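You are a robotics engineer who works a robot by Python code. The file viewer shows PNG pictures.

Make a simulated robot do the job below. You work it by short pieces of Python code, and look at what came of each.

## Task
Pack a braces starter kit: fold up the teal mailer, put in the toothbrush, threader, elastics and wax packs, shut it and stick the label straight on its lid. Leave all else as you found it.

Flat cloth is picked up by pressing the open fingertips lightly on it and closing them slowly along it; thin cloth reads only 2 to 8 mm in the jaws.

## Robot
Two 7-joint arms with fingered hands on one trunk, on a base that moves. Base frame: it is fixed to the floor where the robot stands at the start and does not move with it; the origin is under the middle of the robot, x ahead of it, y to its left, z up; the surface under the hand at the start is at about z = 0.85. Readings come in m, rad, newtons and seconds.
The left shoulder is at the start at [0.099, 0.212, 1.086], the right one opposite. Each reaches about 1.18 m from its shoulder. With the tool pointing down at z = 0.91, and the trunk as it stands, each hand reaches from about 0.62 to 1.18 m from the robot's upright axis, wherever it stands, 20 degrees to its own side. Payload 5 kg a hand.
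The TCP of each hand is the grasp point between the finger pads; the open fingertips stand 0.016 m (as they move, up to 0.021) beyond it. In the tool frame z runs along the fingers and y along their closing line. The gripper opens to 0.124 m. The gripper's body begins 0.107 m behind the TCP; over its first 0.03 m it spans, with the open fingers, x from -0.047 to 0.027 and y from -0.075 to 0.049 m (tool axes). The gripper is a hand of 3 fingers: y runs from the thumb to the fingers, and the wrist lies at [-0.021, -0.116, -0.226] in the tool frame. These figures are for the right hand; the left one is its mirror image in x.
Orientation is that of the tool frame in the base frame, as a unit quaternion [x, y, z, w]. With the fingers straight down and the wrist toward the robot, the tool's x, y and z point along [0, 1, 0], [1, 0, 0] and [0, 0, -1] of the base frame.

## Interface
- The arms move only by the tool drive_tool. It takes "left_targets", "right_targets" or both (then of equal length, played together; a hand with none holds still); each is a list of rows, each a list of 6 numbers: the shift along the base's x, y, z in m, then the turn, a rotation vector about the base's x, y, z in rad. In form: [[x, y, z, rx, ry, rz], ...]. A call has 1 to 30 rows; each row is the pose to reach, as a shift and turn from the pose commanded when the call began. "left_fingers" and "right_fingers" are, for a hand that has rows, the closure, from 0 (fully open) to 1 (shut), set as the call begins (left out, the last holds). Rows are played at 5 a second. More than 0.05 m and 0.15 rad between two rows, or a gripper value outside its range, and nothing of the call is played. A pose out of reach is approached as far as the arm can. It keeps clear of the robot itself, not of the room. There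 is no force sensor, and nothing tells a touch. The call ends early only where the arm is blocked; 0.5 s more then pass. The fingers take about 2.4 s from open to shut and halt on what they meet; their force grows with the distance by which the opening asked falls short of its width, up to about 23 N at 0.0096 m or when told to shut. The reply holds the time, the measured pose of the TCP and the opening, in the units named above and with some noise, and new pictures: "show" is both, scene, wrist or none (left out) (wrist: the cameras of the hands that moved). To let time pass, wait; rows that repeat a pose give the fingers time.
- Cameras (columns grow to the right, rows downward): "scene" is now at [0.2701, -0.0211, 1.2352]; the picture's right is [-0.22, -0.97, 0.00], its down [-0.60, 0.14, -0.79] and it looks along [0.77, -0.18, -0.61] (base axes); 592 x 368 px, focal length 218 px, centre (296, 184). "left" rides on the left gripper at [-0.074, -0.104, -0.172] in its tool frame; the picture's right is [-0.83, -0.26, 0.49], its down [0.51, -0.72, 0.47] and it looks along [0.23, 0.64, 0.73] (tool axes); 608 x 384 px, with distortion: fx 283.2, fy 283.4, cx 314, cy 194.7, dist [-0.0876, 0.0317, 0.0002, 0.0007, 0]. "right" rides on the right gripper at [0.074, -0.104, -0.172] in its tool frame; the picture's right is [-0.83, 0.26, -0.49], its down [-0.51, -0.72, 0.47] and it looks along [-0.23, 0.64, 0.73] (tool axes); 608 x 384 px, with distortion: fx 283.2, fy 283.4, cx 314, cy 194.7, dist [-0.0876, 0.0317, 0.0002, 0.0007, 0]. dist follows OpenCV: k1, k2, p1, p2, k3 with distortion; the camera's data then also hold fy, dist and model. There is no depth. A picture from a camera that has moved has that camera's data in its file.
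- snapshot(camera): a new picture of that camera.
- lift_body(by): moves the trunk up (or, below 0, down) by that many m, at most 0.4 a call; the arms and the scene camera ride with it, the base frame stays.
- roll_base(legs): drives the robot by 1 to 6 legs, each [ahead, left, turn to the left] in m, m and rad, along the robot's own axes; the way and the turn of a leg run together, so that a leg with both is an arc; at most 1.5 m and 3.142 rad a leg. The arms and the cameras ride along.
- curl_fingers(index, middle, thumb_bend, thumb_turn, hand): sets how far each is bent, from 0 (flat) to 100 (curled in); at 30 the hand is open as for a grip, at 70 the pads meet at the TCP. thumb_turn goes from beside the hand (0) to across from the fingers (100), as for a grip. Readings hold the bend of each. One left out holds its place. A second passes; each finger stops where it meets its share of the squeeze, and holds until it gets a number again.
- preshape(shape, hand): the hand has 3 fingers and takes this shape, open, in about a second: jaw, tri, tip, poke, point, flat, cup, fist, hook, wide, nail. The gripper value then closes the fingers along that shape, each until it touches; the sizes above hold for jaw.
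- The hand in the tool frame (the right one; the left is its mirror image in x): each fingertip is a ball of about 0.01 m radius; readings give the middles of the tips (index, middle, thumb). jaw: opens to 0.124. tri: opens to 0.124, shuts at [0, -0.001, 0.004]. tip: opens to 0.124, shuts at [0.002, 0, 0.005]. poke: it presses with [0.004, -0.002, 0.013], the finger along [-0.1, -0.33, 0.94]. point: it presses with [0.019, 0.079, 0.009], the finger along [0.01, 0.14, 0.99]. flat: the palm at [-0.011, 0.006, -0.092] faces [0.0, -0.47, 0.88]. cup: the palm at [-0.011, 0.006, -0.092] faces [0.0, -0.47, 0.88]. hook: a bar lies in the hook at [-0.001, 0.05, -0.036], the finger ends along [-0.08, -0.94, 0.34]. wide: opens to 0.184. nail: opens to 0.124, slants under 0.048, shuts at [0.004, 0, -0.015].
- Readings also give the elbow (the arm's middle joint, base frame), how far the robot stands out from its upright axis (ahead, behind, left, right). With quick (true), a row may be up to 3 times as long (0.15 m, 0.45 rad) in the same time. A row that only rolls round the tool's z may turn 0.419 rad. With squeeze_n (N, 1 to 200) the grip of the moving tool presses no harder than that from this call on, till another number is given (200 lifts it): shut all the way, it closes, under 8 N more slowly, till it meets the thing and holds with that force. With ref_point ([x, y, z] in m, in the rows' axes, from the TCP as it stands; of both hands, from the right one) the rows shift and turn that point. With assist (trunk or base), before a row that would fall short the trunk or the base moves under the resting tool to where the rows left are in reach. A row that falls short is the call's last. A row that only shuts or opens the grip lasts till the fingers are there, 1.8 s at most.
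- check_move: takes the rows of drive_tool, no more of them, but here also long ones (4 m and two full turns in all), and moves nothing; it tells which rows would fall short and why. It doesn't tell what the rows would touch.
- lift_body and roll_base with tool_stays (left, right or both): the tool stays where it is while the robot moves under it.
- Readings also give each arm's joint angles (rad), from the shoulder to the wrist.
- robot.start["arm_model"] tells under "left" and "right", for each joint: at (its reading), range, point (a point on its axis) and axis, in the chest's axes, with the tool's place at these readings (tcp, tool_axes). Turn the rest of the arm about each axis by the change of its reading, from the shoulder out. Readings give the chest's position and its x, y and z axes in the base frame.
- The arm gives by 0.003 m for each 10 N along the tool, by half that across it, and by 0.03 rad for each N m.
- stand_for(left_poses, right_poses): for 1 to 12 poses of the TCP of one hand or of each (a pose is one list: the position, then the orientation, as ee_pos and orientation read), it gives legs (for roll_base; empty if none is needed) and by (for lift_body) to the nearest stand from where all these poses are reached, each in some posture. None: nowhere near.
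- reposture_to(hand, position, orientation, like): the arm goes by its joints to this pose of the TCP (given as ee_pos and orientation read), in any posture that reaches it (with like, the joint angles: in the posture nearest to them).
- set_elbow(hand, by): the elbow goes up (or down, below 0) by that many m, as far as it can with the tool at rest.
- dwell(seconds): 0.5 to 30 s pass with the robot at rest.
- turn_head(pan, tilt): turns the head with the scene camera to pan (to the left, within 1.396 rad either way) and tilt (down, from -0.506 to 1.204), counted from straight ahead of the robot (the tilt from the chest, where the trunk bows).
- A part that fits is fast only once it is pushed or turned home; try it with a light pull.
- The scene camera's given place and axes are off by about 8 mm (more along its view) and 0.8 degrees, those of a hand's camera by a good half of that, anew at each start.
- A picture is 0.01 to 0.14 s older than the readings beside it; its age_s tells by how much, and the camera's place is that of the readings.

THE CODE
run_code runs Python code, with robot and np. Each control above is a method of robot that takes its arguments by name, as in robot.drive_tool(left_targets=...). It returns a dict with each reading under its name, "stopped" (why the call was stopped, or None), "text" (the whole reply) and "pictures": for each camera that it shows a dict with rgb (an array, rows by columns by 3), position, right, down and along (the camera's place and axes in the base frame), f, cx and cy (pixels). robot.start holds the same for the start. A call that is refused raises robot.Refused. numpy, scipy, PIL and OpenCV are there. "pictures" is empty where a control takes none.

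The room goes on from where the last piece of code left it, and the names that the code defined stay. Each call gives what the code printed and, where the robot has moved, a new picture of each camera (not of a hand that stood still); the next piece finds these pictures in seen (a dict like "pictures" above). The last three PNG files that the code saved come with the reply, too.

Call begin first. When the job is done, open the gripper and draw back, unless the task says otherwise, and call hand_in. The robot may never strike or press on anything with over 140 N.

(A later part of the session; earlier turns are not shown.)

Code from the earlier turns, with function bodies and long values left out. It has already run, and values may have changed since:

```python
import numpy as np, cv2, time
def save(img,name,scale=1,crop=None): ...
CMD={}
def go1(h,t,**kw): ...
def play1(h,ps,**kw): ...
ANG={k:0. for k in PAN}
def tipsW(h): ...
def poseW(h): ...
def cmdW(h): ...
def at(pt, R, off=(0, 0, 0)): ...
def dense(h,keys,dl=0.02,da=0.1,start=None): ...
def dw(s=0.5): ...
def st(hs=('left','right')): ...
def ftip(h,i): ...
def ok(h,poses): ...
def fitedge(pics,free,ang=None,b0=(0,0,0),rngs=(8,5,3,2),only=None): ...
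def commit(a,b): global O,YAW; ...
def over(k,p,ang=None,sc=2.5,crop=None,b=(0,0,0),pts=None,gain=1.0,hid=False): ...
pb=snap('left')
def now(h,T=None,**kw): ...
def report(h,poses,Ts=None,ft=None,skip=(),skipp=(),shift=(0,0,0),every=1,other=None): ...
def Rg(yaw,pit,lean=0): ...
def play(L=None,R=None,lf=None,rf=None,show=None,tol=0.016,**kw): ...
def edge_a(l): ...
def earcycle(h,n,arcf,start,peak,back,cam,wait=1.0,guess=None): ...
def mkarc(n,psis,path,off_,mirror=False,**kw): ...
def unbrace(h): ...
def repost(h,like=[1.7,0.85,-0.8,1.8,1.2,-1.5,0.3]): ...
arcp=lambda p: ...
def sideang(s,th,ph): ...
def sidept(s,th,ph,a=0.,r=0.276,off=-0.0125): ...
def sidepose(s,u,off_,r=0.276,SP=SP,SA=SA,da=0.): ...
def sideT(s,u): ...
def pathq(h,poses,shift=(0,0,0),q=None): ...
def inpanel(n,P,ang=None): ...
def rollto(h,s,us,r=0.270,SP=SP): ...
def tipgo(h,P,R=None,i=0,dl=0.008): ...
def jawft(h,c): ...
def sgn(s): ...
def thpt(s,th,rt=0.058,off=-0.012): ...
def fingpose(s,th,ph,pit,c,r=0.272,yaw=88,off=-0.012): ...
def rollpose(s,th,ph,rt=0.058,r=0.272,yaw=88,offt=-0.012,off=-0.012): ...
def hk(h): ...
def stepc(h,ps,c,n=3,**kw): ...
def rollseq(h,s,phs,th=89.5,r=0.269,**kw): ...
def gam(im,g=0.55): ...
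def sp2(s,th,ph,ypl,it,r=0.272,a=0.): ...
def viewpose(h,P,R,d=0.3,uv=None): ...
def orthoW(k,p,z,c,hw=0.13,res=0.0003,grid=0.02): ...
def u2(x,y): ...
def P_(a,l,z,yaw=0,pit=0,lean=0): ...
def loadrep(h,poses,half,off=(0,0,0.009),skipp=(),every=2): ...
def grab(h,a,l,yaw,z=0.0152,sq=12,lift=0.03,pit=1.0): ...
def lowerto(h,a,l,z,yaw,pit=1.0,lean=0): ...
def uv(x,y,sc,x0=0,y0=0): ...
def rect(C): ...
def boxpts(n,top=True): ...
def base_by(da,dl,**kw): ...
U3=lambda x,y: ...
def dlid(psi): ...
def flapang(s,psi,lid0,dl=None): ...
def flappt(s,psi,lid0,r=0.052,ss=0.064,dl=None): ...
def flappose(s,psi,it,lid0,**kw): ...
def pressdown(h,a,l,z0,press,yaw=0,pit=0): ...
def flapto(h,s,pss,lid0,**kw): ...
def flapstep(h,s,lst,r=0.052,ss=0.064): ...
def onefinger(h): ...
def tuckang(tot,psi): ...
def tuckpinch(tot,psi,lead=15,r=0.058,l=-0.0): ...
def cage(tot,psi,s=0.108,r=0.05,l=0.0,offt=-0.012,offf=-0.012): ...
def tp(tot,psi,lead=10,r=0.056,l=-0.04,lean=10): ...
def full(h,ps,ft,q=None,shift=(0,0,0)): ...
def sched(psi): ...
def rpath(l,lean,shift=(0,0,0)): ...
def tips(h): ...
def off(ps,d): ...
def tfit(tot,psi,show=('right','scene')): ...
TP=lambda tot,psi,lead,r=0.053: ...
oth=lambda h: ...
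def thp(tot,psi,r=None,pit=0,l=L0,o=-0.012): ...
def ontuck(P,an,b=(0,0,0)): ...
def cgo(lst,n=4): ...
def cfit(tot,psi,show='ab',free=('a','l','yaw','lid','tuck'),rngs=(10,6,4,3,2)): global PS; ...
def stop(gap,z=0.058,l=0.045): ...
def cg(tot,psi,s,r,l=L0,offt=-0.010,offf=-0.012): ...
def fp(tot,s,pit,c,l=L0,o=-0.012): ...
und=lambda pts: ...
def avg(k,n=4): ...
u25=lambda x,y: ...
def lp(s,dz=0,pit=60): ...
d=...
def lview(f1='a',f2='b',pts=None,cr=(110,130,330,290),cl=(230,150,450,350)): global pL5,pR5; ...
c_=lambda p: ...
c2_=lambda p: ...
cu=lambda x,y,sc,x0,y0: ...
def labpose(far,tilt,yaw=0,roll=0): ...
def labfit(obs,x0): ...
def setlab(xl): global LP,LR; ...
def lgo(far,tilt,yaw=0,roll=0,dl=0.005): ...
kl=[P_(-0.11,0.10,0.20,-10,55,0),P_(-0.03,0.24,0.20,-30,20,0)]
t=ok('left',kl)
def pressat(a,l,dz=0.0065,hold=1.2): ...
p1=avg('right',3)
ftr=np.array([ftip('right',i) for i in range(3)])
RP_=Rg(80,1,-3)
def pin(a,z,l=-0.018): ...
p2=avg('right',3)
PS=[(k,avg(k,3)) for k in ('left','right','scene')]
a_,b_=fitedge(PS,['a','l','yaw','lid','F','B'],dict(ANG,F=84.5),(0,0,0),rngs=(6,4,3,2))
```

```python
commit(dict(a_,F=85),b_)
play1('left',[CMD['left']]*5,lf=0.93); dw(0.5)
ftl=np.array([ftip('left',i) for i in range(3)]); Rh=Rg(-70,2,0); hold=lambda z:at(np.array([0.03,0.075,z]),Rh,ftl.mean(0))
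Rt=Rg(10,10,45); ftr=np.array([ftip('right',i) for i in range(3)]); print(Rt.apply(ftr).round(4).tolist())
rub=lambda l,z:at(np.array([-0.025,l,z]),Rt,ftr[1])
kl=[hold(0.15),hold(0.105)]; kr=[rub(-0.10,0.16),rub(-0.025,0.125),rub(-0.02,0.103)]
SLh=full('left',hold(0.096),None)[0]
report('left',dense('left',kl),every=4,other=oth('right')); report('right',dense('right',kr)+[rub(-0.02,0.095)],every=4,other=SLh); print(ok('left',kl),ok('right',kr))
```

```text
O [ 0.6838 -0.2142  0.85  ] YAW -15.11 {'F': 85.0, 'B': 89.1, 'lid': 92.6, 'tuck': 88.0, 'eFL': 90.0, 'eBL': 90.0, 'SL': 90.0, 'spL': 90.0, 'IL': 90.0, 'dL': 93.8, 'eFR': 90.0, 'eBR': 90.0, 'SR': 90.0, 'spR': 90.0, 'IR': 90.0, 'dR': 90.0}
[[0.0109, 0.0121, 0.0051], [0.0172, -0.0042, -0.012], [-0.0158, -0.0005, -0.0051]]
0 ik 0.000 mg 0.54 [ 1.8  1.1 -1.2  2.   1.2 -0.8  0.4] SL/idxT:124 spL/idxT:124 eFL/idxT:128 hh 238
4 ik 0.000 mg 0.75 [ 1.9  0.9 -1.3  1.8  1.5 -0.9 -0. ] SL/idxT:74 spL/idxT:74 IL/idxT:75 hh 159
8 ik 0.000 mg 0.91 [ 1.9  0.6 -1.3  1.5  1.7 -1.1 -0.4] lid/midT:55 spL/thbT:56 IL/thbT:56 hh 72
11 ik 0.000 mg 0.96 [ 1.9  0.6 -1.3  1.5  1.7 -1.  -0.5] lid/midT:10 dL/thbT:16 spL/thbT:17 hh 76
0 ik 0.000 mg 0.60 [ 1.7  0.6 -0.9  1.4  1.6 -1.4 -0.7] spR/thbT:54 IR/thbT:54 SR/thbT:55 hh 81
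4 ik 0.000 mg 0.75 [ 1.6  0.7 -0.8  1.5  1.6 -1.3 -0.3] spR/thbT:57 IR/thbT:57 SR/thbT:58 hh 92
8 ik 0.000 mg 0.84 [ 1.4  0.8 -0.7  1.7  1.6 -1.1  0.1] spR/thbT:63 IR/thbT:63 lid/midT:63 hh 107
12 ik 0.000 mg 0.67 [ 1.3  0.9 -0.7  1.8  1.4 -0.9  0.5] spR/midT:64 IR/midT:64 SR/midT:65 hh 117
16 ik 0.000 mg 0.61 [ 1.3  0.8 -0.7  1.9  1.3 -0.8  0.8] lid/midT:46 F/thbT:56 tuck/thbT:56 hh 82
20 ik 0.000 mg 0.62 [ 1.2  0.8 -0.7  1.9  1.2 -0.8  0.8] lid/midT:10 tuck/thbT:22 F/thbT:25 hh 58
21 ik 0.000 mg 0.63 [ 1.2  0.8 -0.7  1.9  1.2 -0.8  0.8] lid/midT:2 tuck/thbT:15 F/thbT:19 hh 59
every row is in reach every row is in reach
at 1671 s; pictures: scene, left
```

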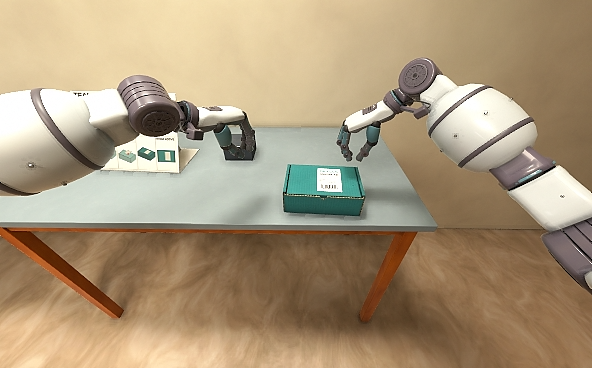

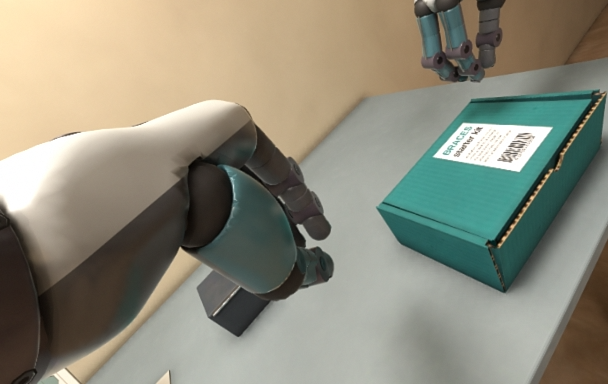

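```python
play1('right',dense('right',kr)); play1('left',dense('left',kl)); go1('left',hold(0.090),dl=0.003); dw(0.6); st(['left'])
pa=avg('left',3)
for z in (0.096,0.093,0.091):
    go1('right',rub(-0.02,z),dl=0.002); dw(0.4); print(z,((poseW('right')[0]-cmdW('right')[0])*1000).round(1),tipsW('right')[1].round(4))
go1('right',rub(-0.012,0.091),dl=0.001); dw(0.6); print(((poseW('right')[0]-cmdW('right')[0])*1000).round(1),tipsW('right')[1].round(4))
go1('right',rub(-0.013,0.103),dl=0.003); dw(0.5); st(['left'])
pb=avg('left',3)
c_=lambda p:cv2.resize(p['rgb'][60:300,330:570],None,fx=3,fy=3,interpolation=cv2.INTER_CUBIC)
save(np.hstack([c_(pa),c_(pb)]),'a.png')
d=np.abs(pa['rgb'].astype(float)-pb['rgb'].astype(float)).mean(2); save(cv2.resize(np.dstack([np.clip(d*4,0,255).astype(np.uint8)]*3),None,fx=2,fy=2),'b.png')
```

```text
left W [0.0253 0.0781 0.1008] err mm [-1.1  0.2  5.7] rot [ 0.   0.1 -0.1] gap 0.0088 bend [68.0, 67.0, 67.0, 100.0] 
   tips [[0.0207, 0.0631, 0.0952], [0.0457, 0.0693, 0.0959], [0.0205, 0.0912, 0.0971]] 
   q [1.855, 0.637, -1.316, 1.477, 1.665, -1.049, -0.457] elb [-0.32  0.51  0.28]
Traceback (most recent call last):
  File "code260", line 5, in <module>
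    go1('right',rub(-0.02,z),dl=0.002); dw(0.4); print(z,((poseW('right')[0]-cmdW('right')[0])*1000).round(1),tipsW('right')[1].round(4))
                                        ~~^^^^^
Refused: 0.4 is not a number from 0.5 to 30
at 1683 s; pictures: scene, right, left
```

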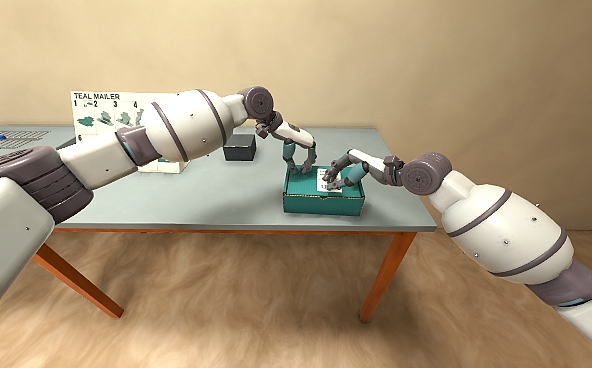

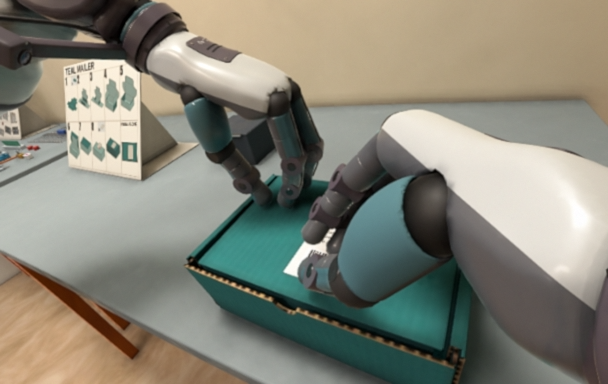

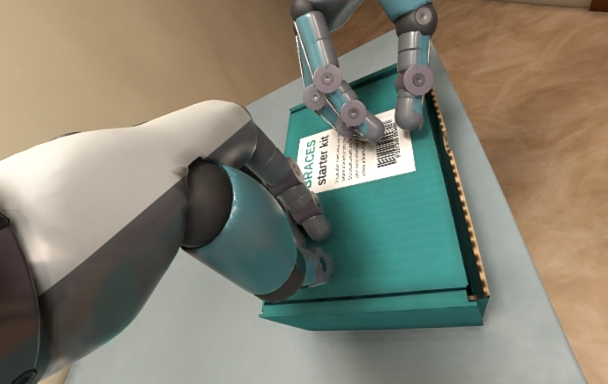

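```python
for z in (0.093,0.0905):
    go1('right',rub(-0.02,z),dl=0.002); dw(0.5); print(z,((poseW('right')[0]-cmdW('right')[0])*1000).round(1),tipsW('right')[1].round(4))
go1('right',rub(-0.011,0.0905),dl=0.001); dw(0.6); print(((poseW('right')[0]-cmdW('right')[0])*1000).round(1),tipsW('right')[1].round(4))
go1('right',rub(-0.012,0.103),dl=0.003); dw(0.5); st(['left'])
pb=avg('left',3)
c_=lambda p:cv2.resize(p['rgb'][60:300,270:510],None,fx=3,fy=3,interpolation=cv2.INTER_CUBIC)
save(np.hstack([c_(pa),c_(pb)]),'a.png')
d=np.abs(pa['rgb'].astype(float)-pb['rgb'].astype(float)).mean(2); save(cv2.resize(np.dstack([np.clip(d*4,0,255).astype(np.uint8)]*3),None,fx=2,fy=2),'b.png')
```

```text
0.093 [-0.8  0.1  2.7] [-0.0258 -0.0199  0.0957]
0.0905 [-1.7 -1.6  4.2] [-0.0267 -0.0216  0.0956]
[-2.9  0.3  5.1] [-0.028  -0.0108  0.0965]
left W [0.0252 0.0776 0.1008] err mm [-1.2 -0.3  5.7] rot [-0.1 -0.   0. ] gap 0.009 bend [68.0, 67.0, 67.0, 100.0] 
   tips [[0.0207, 0.0627, 0.0952], [0.0457, 0.0689, 0.096], [0.0197, 0.0922, 0.0959]] 
   q [1.855, 0.637, -1.316, 1.475, 1.665, -1.049, -0.457] elb [-0.32  0.51  0.28]
at 1690 s; pictures: scene, right, a.png, b.png
```

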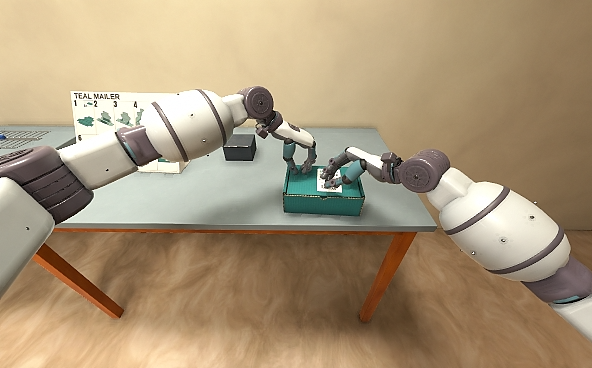

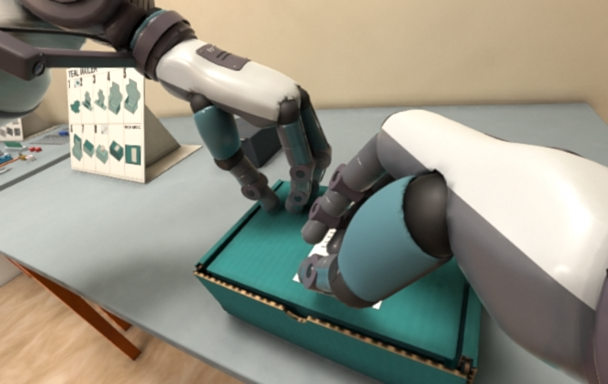

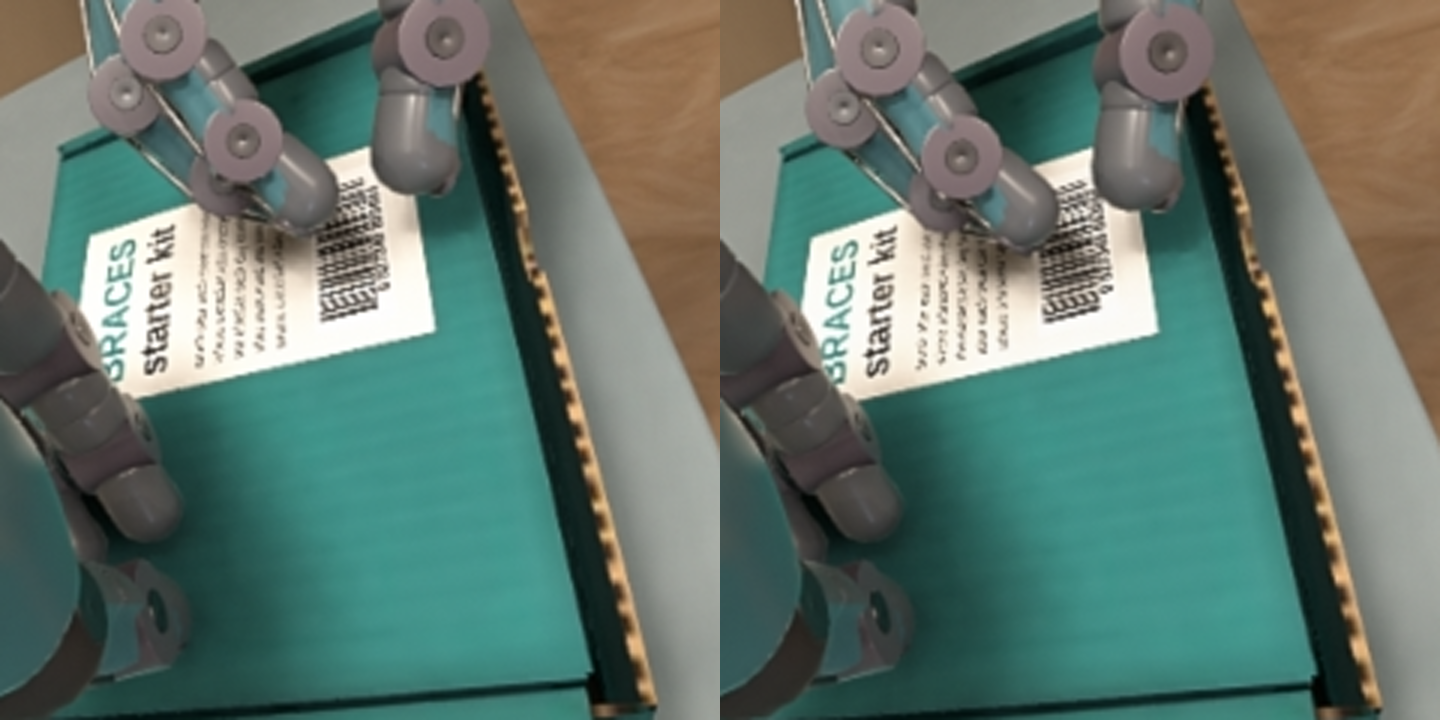

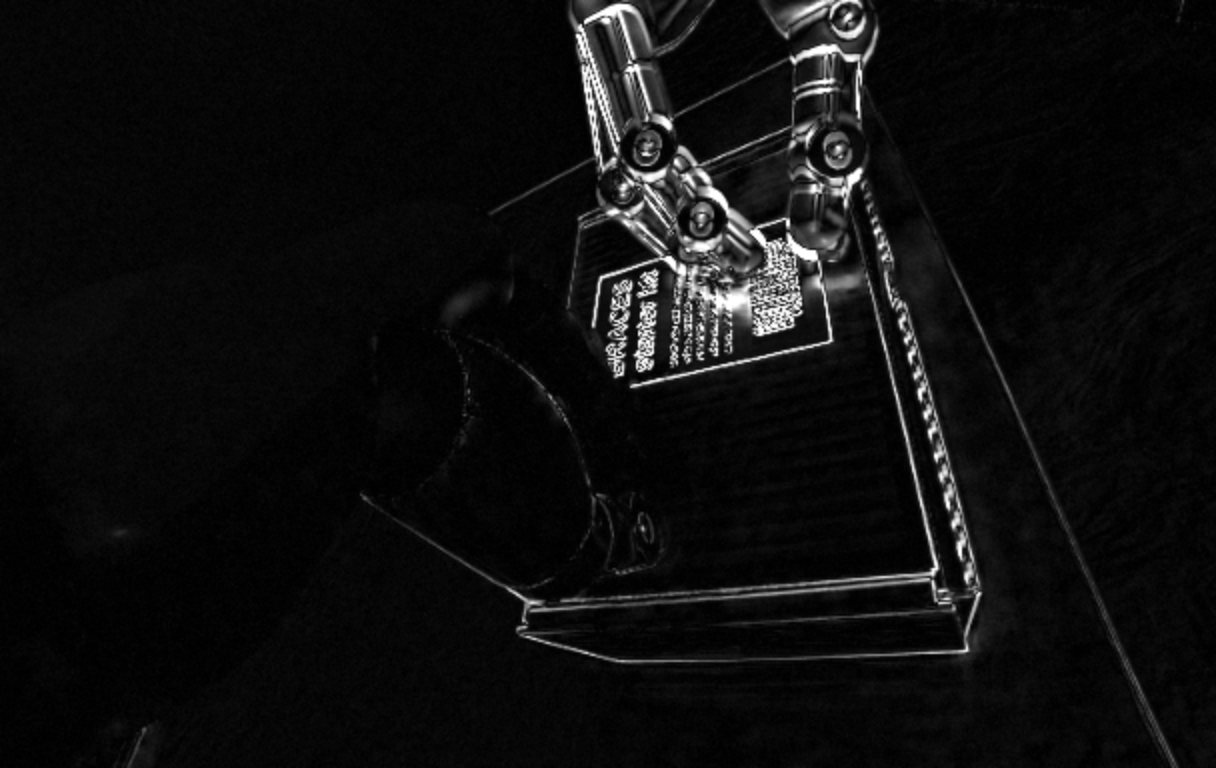

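```python
kr=[rub(-0.03,0.15),P_(-0.03,-0.16,0.21,15,10,15),P_(-0.04,-0.27,0.24,20,5,0)]
kl=[hold(0.15),P_(0.0,0.2,0.2,-45,5,0),P_(-0.04,0.28,0.24,-22,5,0)]
report('right',dense('right',kr),every=6,other=oth('left')); report('left',dense('left',kl),every=6); t1=ok('right',kr); t2=ok('left',kl); print(t1,t2)
if t1.startswith('every') and t2.startswith('every'):
    play1('right',dense('right',kr)); play1('left',dense('left',kl))
    play(L=[CMD['left']]*10,R=[CMD['right']]*10,lf=0.0,rf=0.0); dw(1.0); now('left'); now('right')
    P0=[(k,avg(k,3)) for k in ('left','right','scene')]
    a0,b0=fitedge(P0,['a','l','yaw','lid','F','B'],dict(ANG),(0,0,0),rngs=(6,4,3,2))
    dw(25)
    PS=[(k,avg(k,3)) for k in ('left','right','scene')]
    a_,b_=fitedge(PS,['a','l','yaw','lid','F','B'],dict(ANG),(0,0,0),rngs=(6,4,3,2)); st()
    save(orthoW('right',PS[1][1],0.085,(0,0),hw=0.135),'a.png')
    d=np.abs(P0[1][1]['rgb'].astype(float)-PS[1][1]['rgb'].astype(float)).mean(2); save(cv2.resize(np.dstack([np.clip(d*6,0,255).astype(np.uint8)]*3),None,fx=1.5,fy=1.5),'b.png')
    save(cv2.resize(PS[2][1]['rgb'][70:260,50:450],None,fx=3.7,fy=3.7,interpolation=cv2.INTER_CUBIC),'c.png')
```

```text
0 ik 0.000 mg 0.62 [ 1.3  0.8 -0.7  1.9  1.2 -0.8  0.8] lid/midT:25 tuck/thbT:36 F/thbT:37 hh 54
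6 ik 0.000 mg 0.59 [ 1.4  0.9 -0.7  1.9  1.2 -1.   0.7] spR/midT:80 IR/midT:80 SR/midT:81 hh 112
12 ik 0.000 mg 0.61 [ 1.6  1.  -0.8  1.9  1.2 -1.2  0.5] SR/idxT:135 spR/idxT:135 eFR/idxT:138 hh 211
16 ik 0.000 mg 0.64 [ 1.6  1.  -0.8  1.9  1.2 -1.3  0.3] SR/idxT:191 spR/idxT:191 eFR/idxT:193 hh 285
0 ik 0.000 mg 0.94 [ 1.9  0.6 -1.3  1.5  1.7 -1.1 -0.5] lid/midT:15 dL/thbT:21 spL/thbT:21 
6 ik 0.000 mg 0.87 [ 1.9  0.8 -1.3  1.6  1.6 -1.  -0.2] SL/idxT:79 spL/idxT:79 IL/idxT:80 
12 ik 0.000 mg 0.64 [ 2.   1.  -1.3  1.9  1.4 -1.1  0.3] SL/idxT:163 spL/idxT:163 eFL/idxT:166 
14 ik 0.000 mg 0.58 [ 2.   1.1 -1.3  1.9  1.3 -1.1  0.5] SL/idxT:197 spL/idxT:197 eFL/idxT:199 
every row is in reach every row is in reach
left SL/idxT:188 spL/idxT:188 IL/idxT:191 eBL/idxT:192
right SR/idxT:184 spR/idxT:184 IR/idxT:187 eBR/idxT:188
edgefit {'a': -0.8, 'l': -1.2, 'yaw': 0.1, 'lid': 90.7, 'F': 86.9, 'B': 90.0} n 875 med 0.29
edgefit {'a': -0.8, 'l': -1.2, 'yaw': 0.1, 'lid': 90.7, 'F': 86.9, 'B': 90.0} n 877 med 0.29
left W [-0.0395  0.2809  0.2386] err mm [ 0.5  0.9 -1.4] rot [-0.2  0.2 -0.2] gap 0.1163 bend [31.0, 30.0, 33.0, 98.0] 
   tips [[0.0229, 0.2461, 0.2406], [0.0337, 0.2683, 0.2399], [-0.1052, 0.3077, 0.2307]] 
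   q [2.042, 1.096, -1.311, 1.936, 1.292, -1.134, 0.52] elb [-0.46  0.66  0.36]
right W [-0.0408 -0.2683  0.2406] err mm [-0.8  1.7  0.6] rot [ 0.1 -0.1 -0. ] gap 0.1183 bend [30.0, 30.0, 33.0, 97.0] 
   tips [[0.0228, -0.2358, 0.2434], [0.0322, -0.2587, 0.2421], [-0.1077, -0.2929, 0.2319]] 
   q [1.651, 1.035, -0.794, 1.883, 1.222, -1.318, 0.347] elb [-0.49 -0.57  0.27]
at 1732 s; pictures: scene, right, left, a.png, b.png, c.png
```

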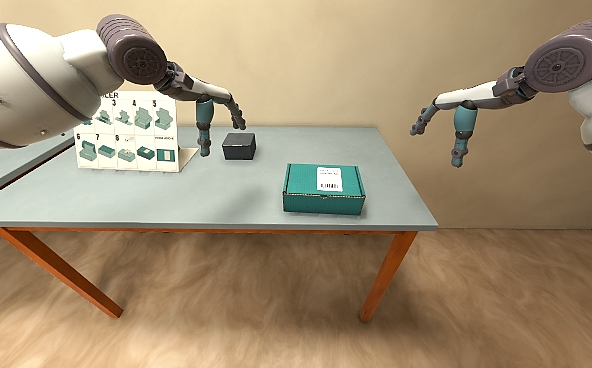

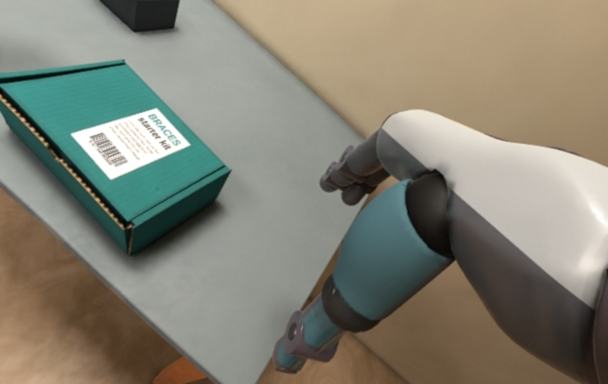

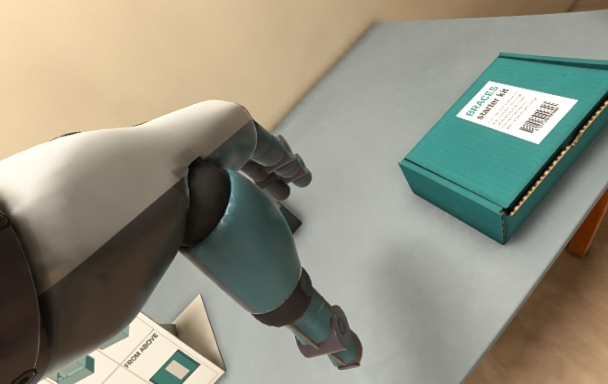

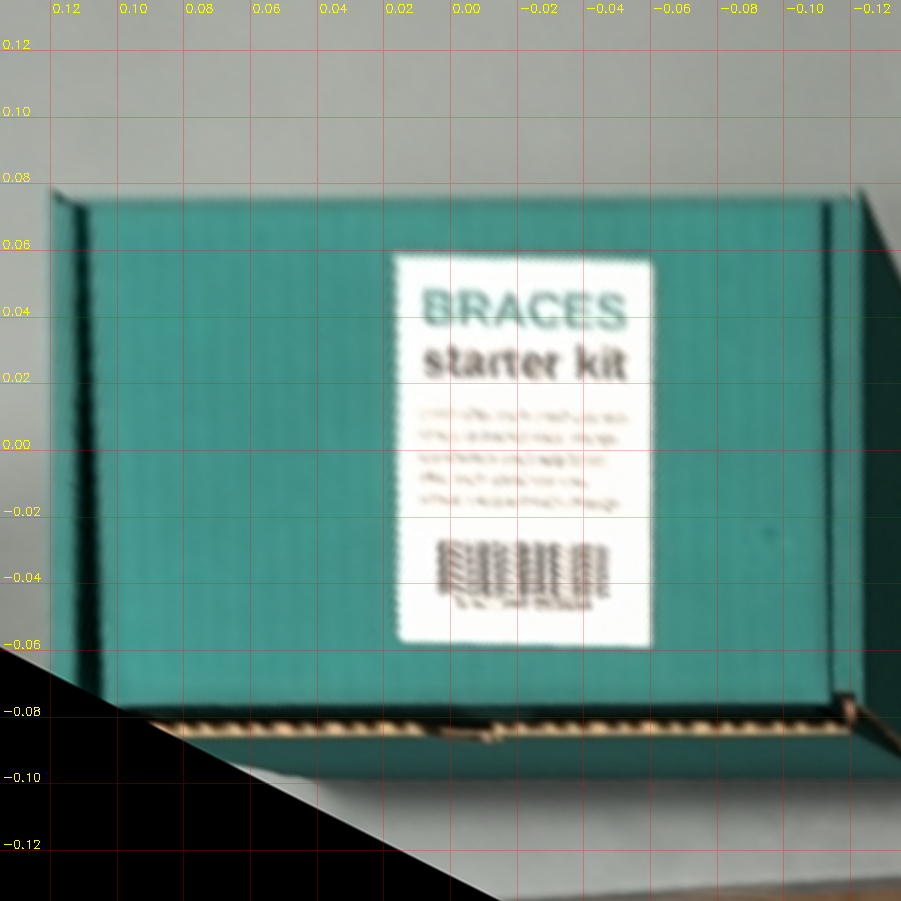

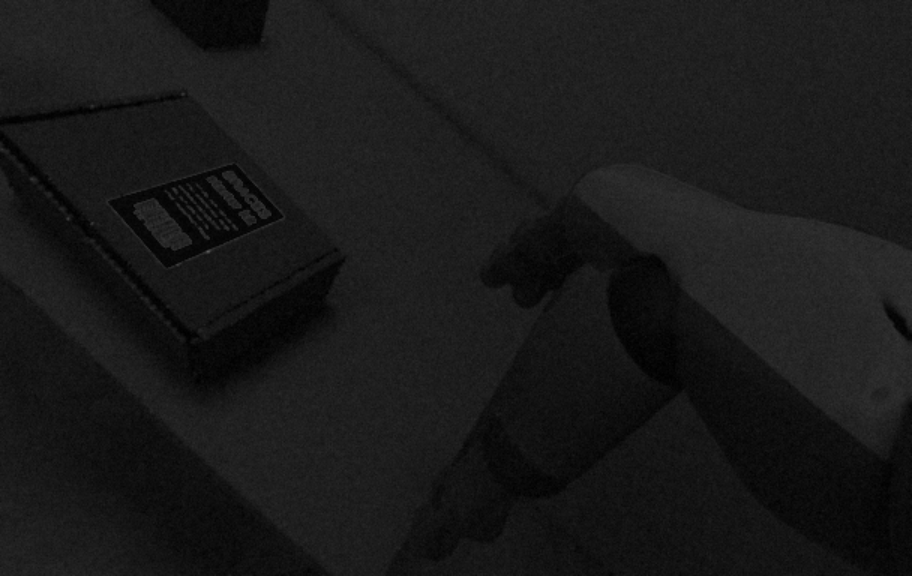

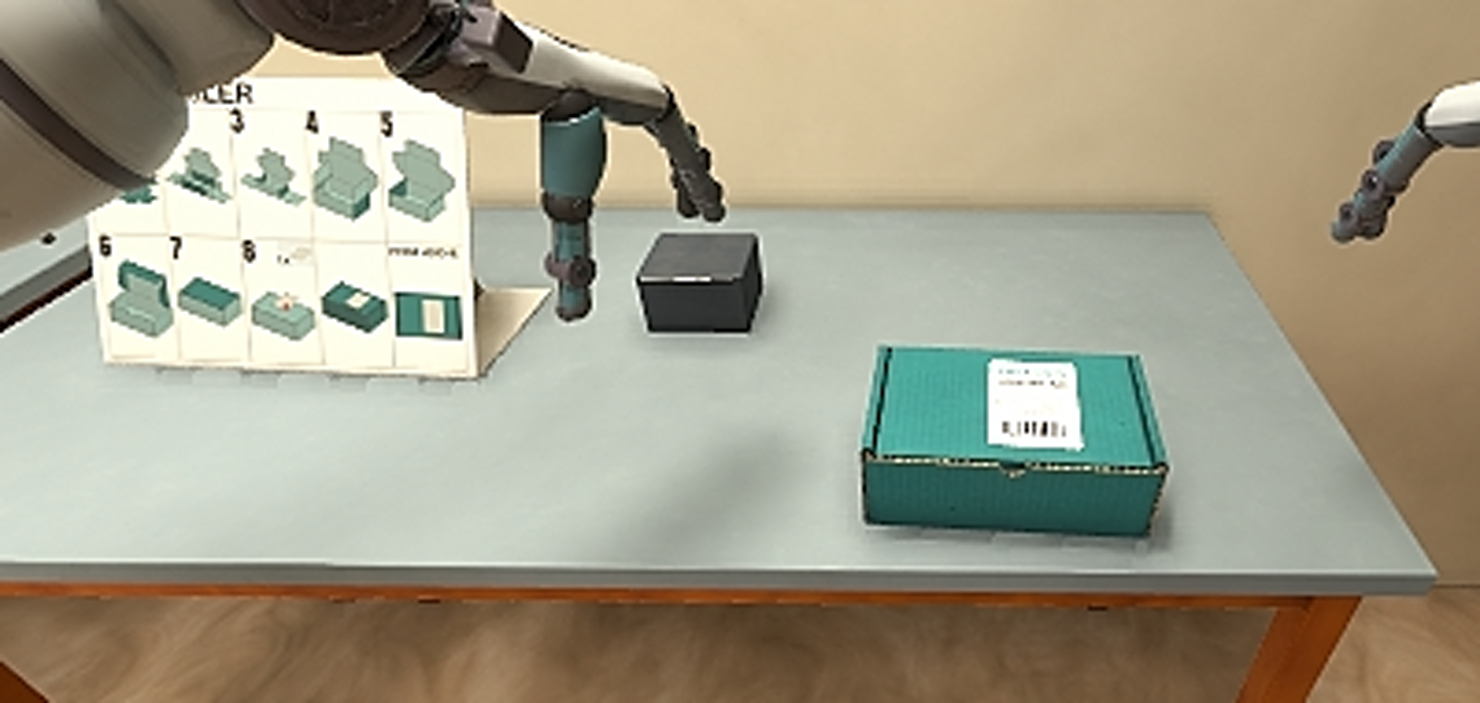

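Request:
hand_in()

```text
Handed in.
```

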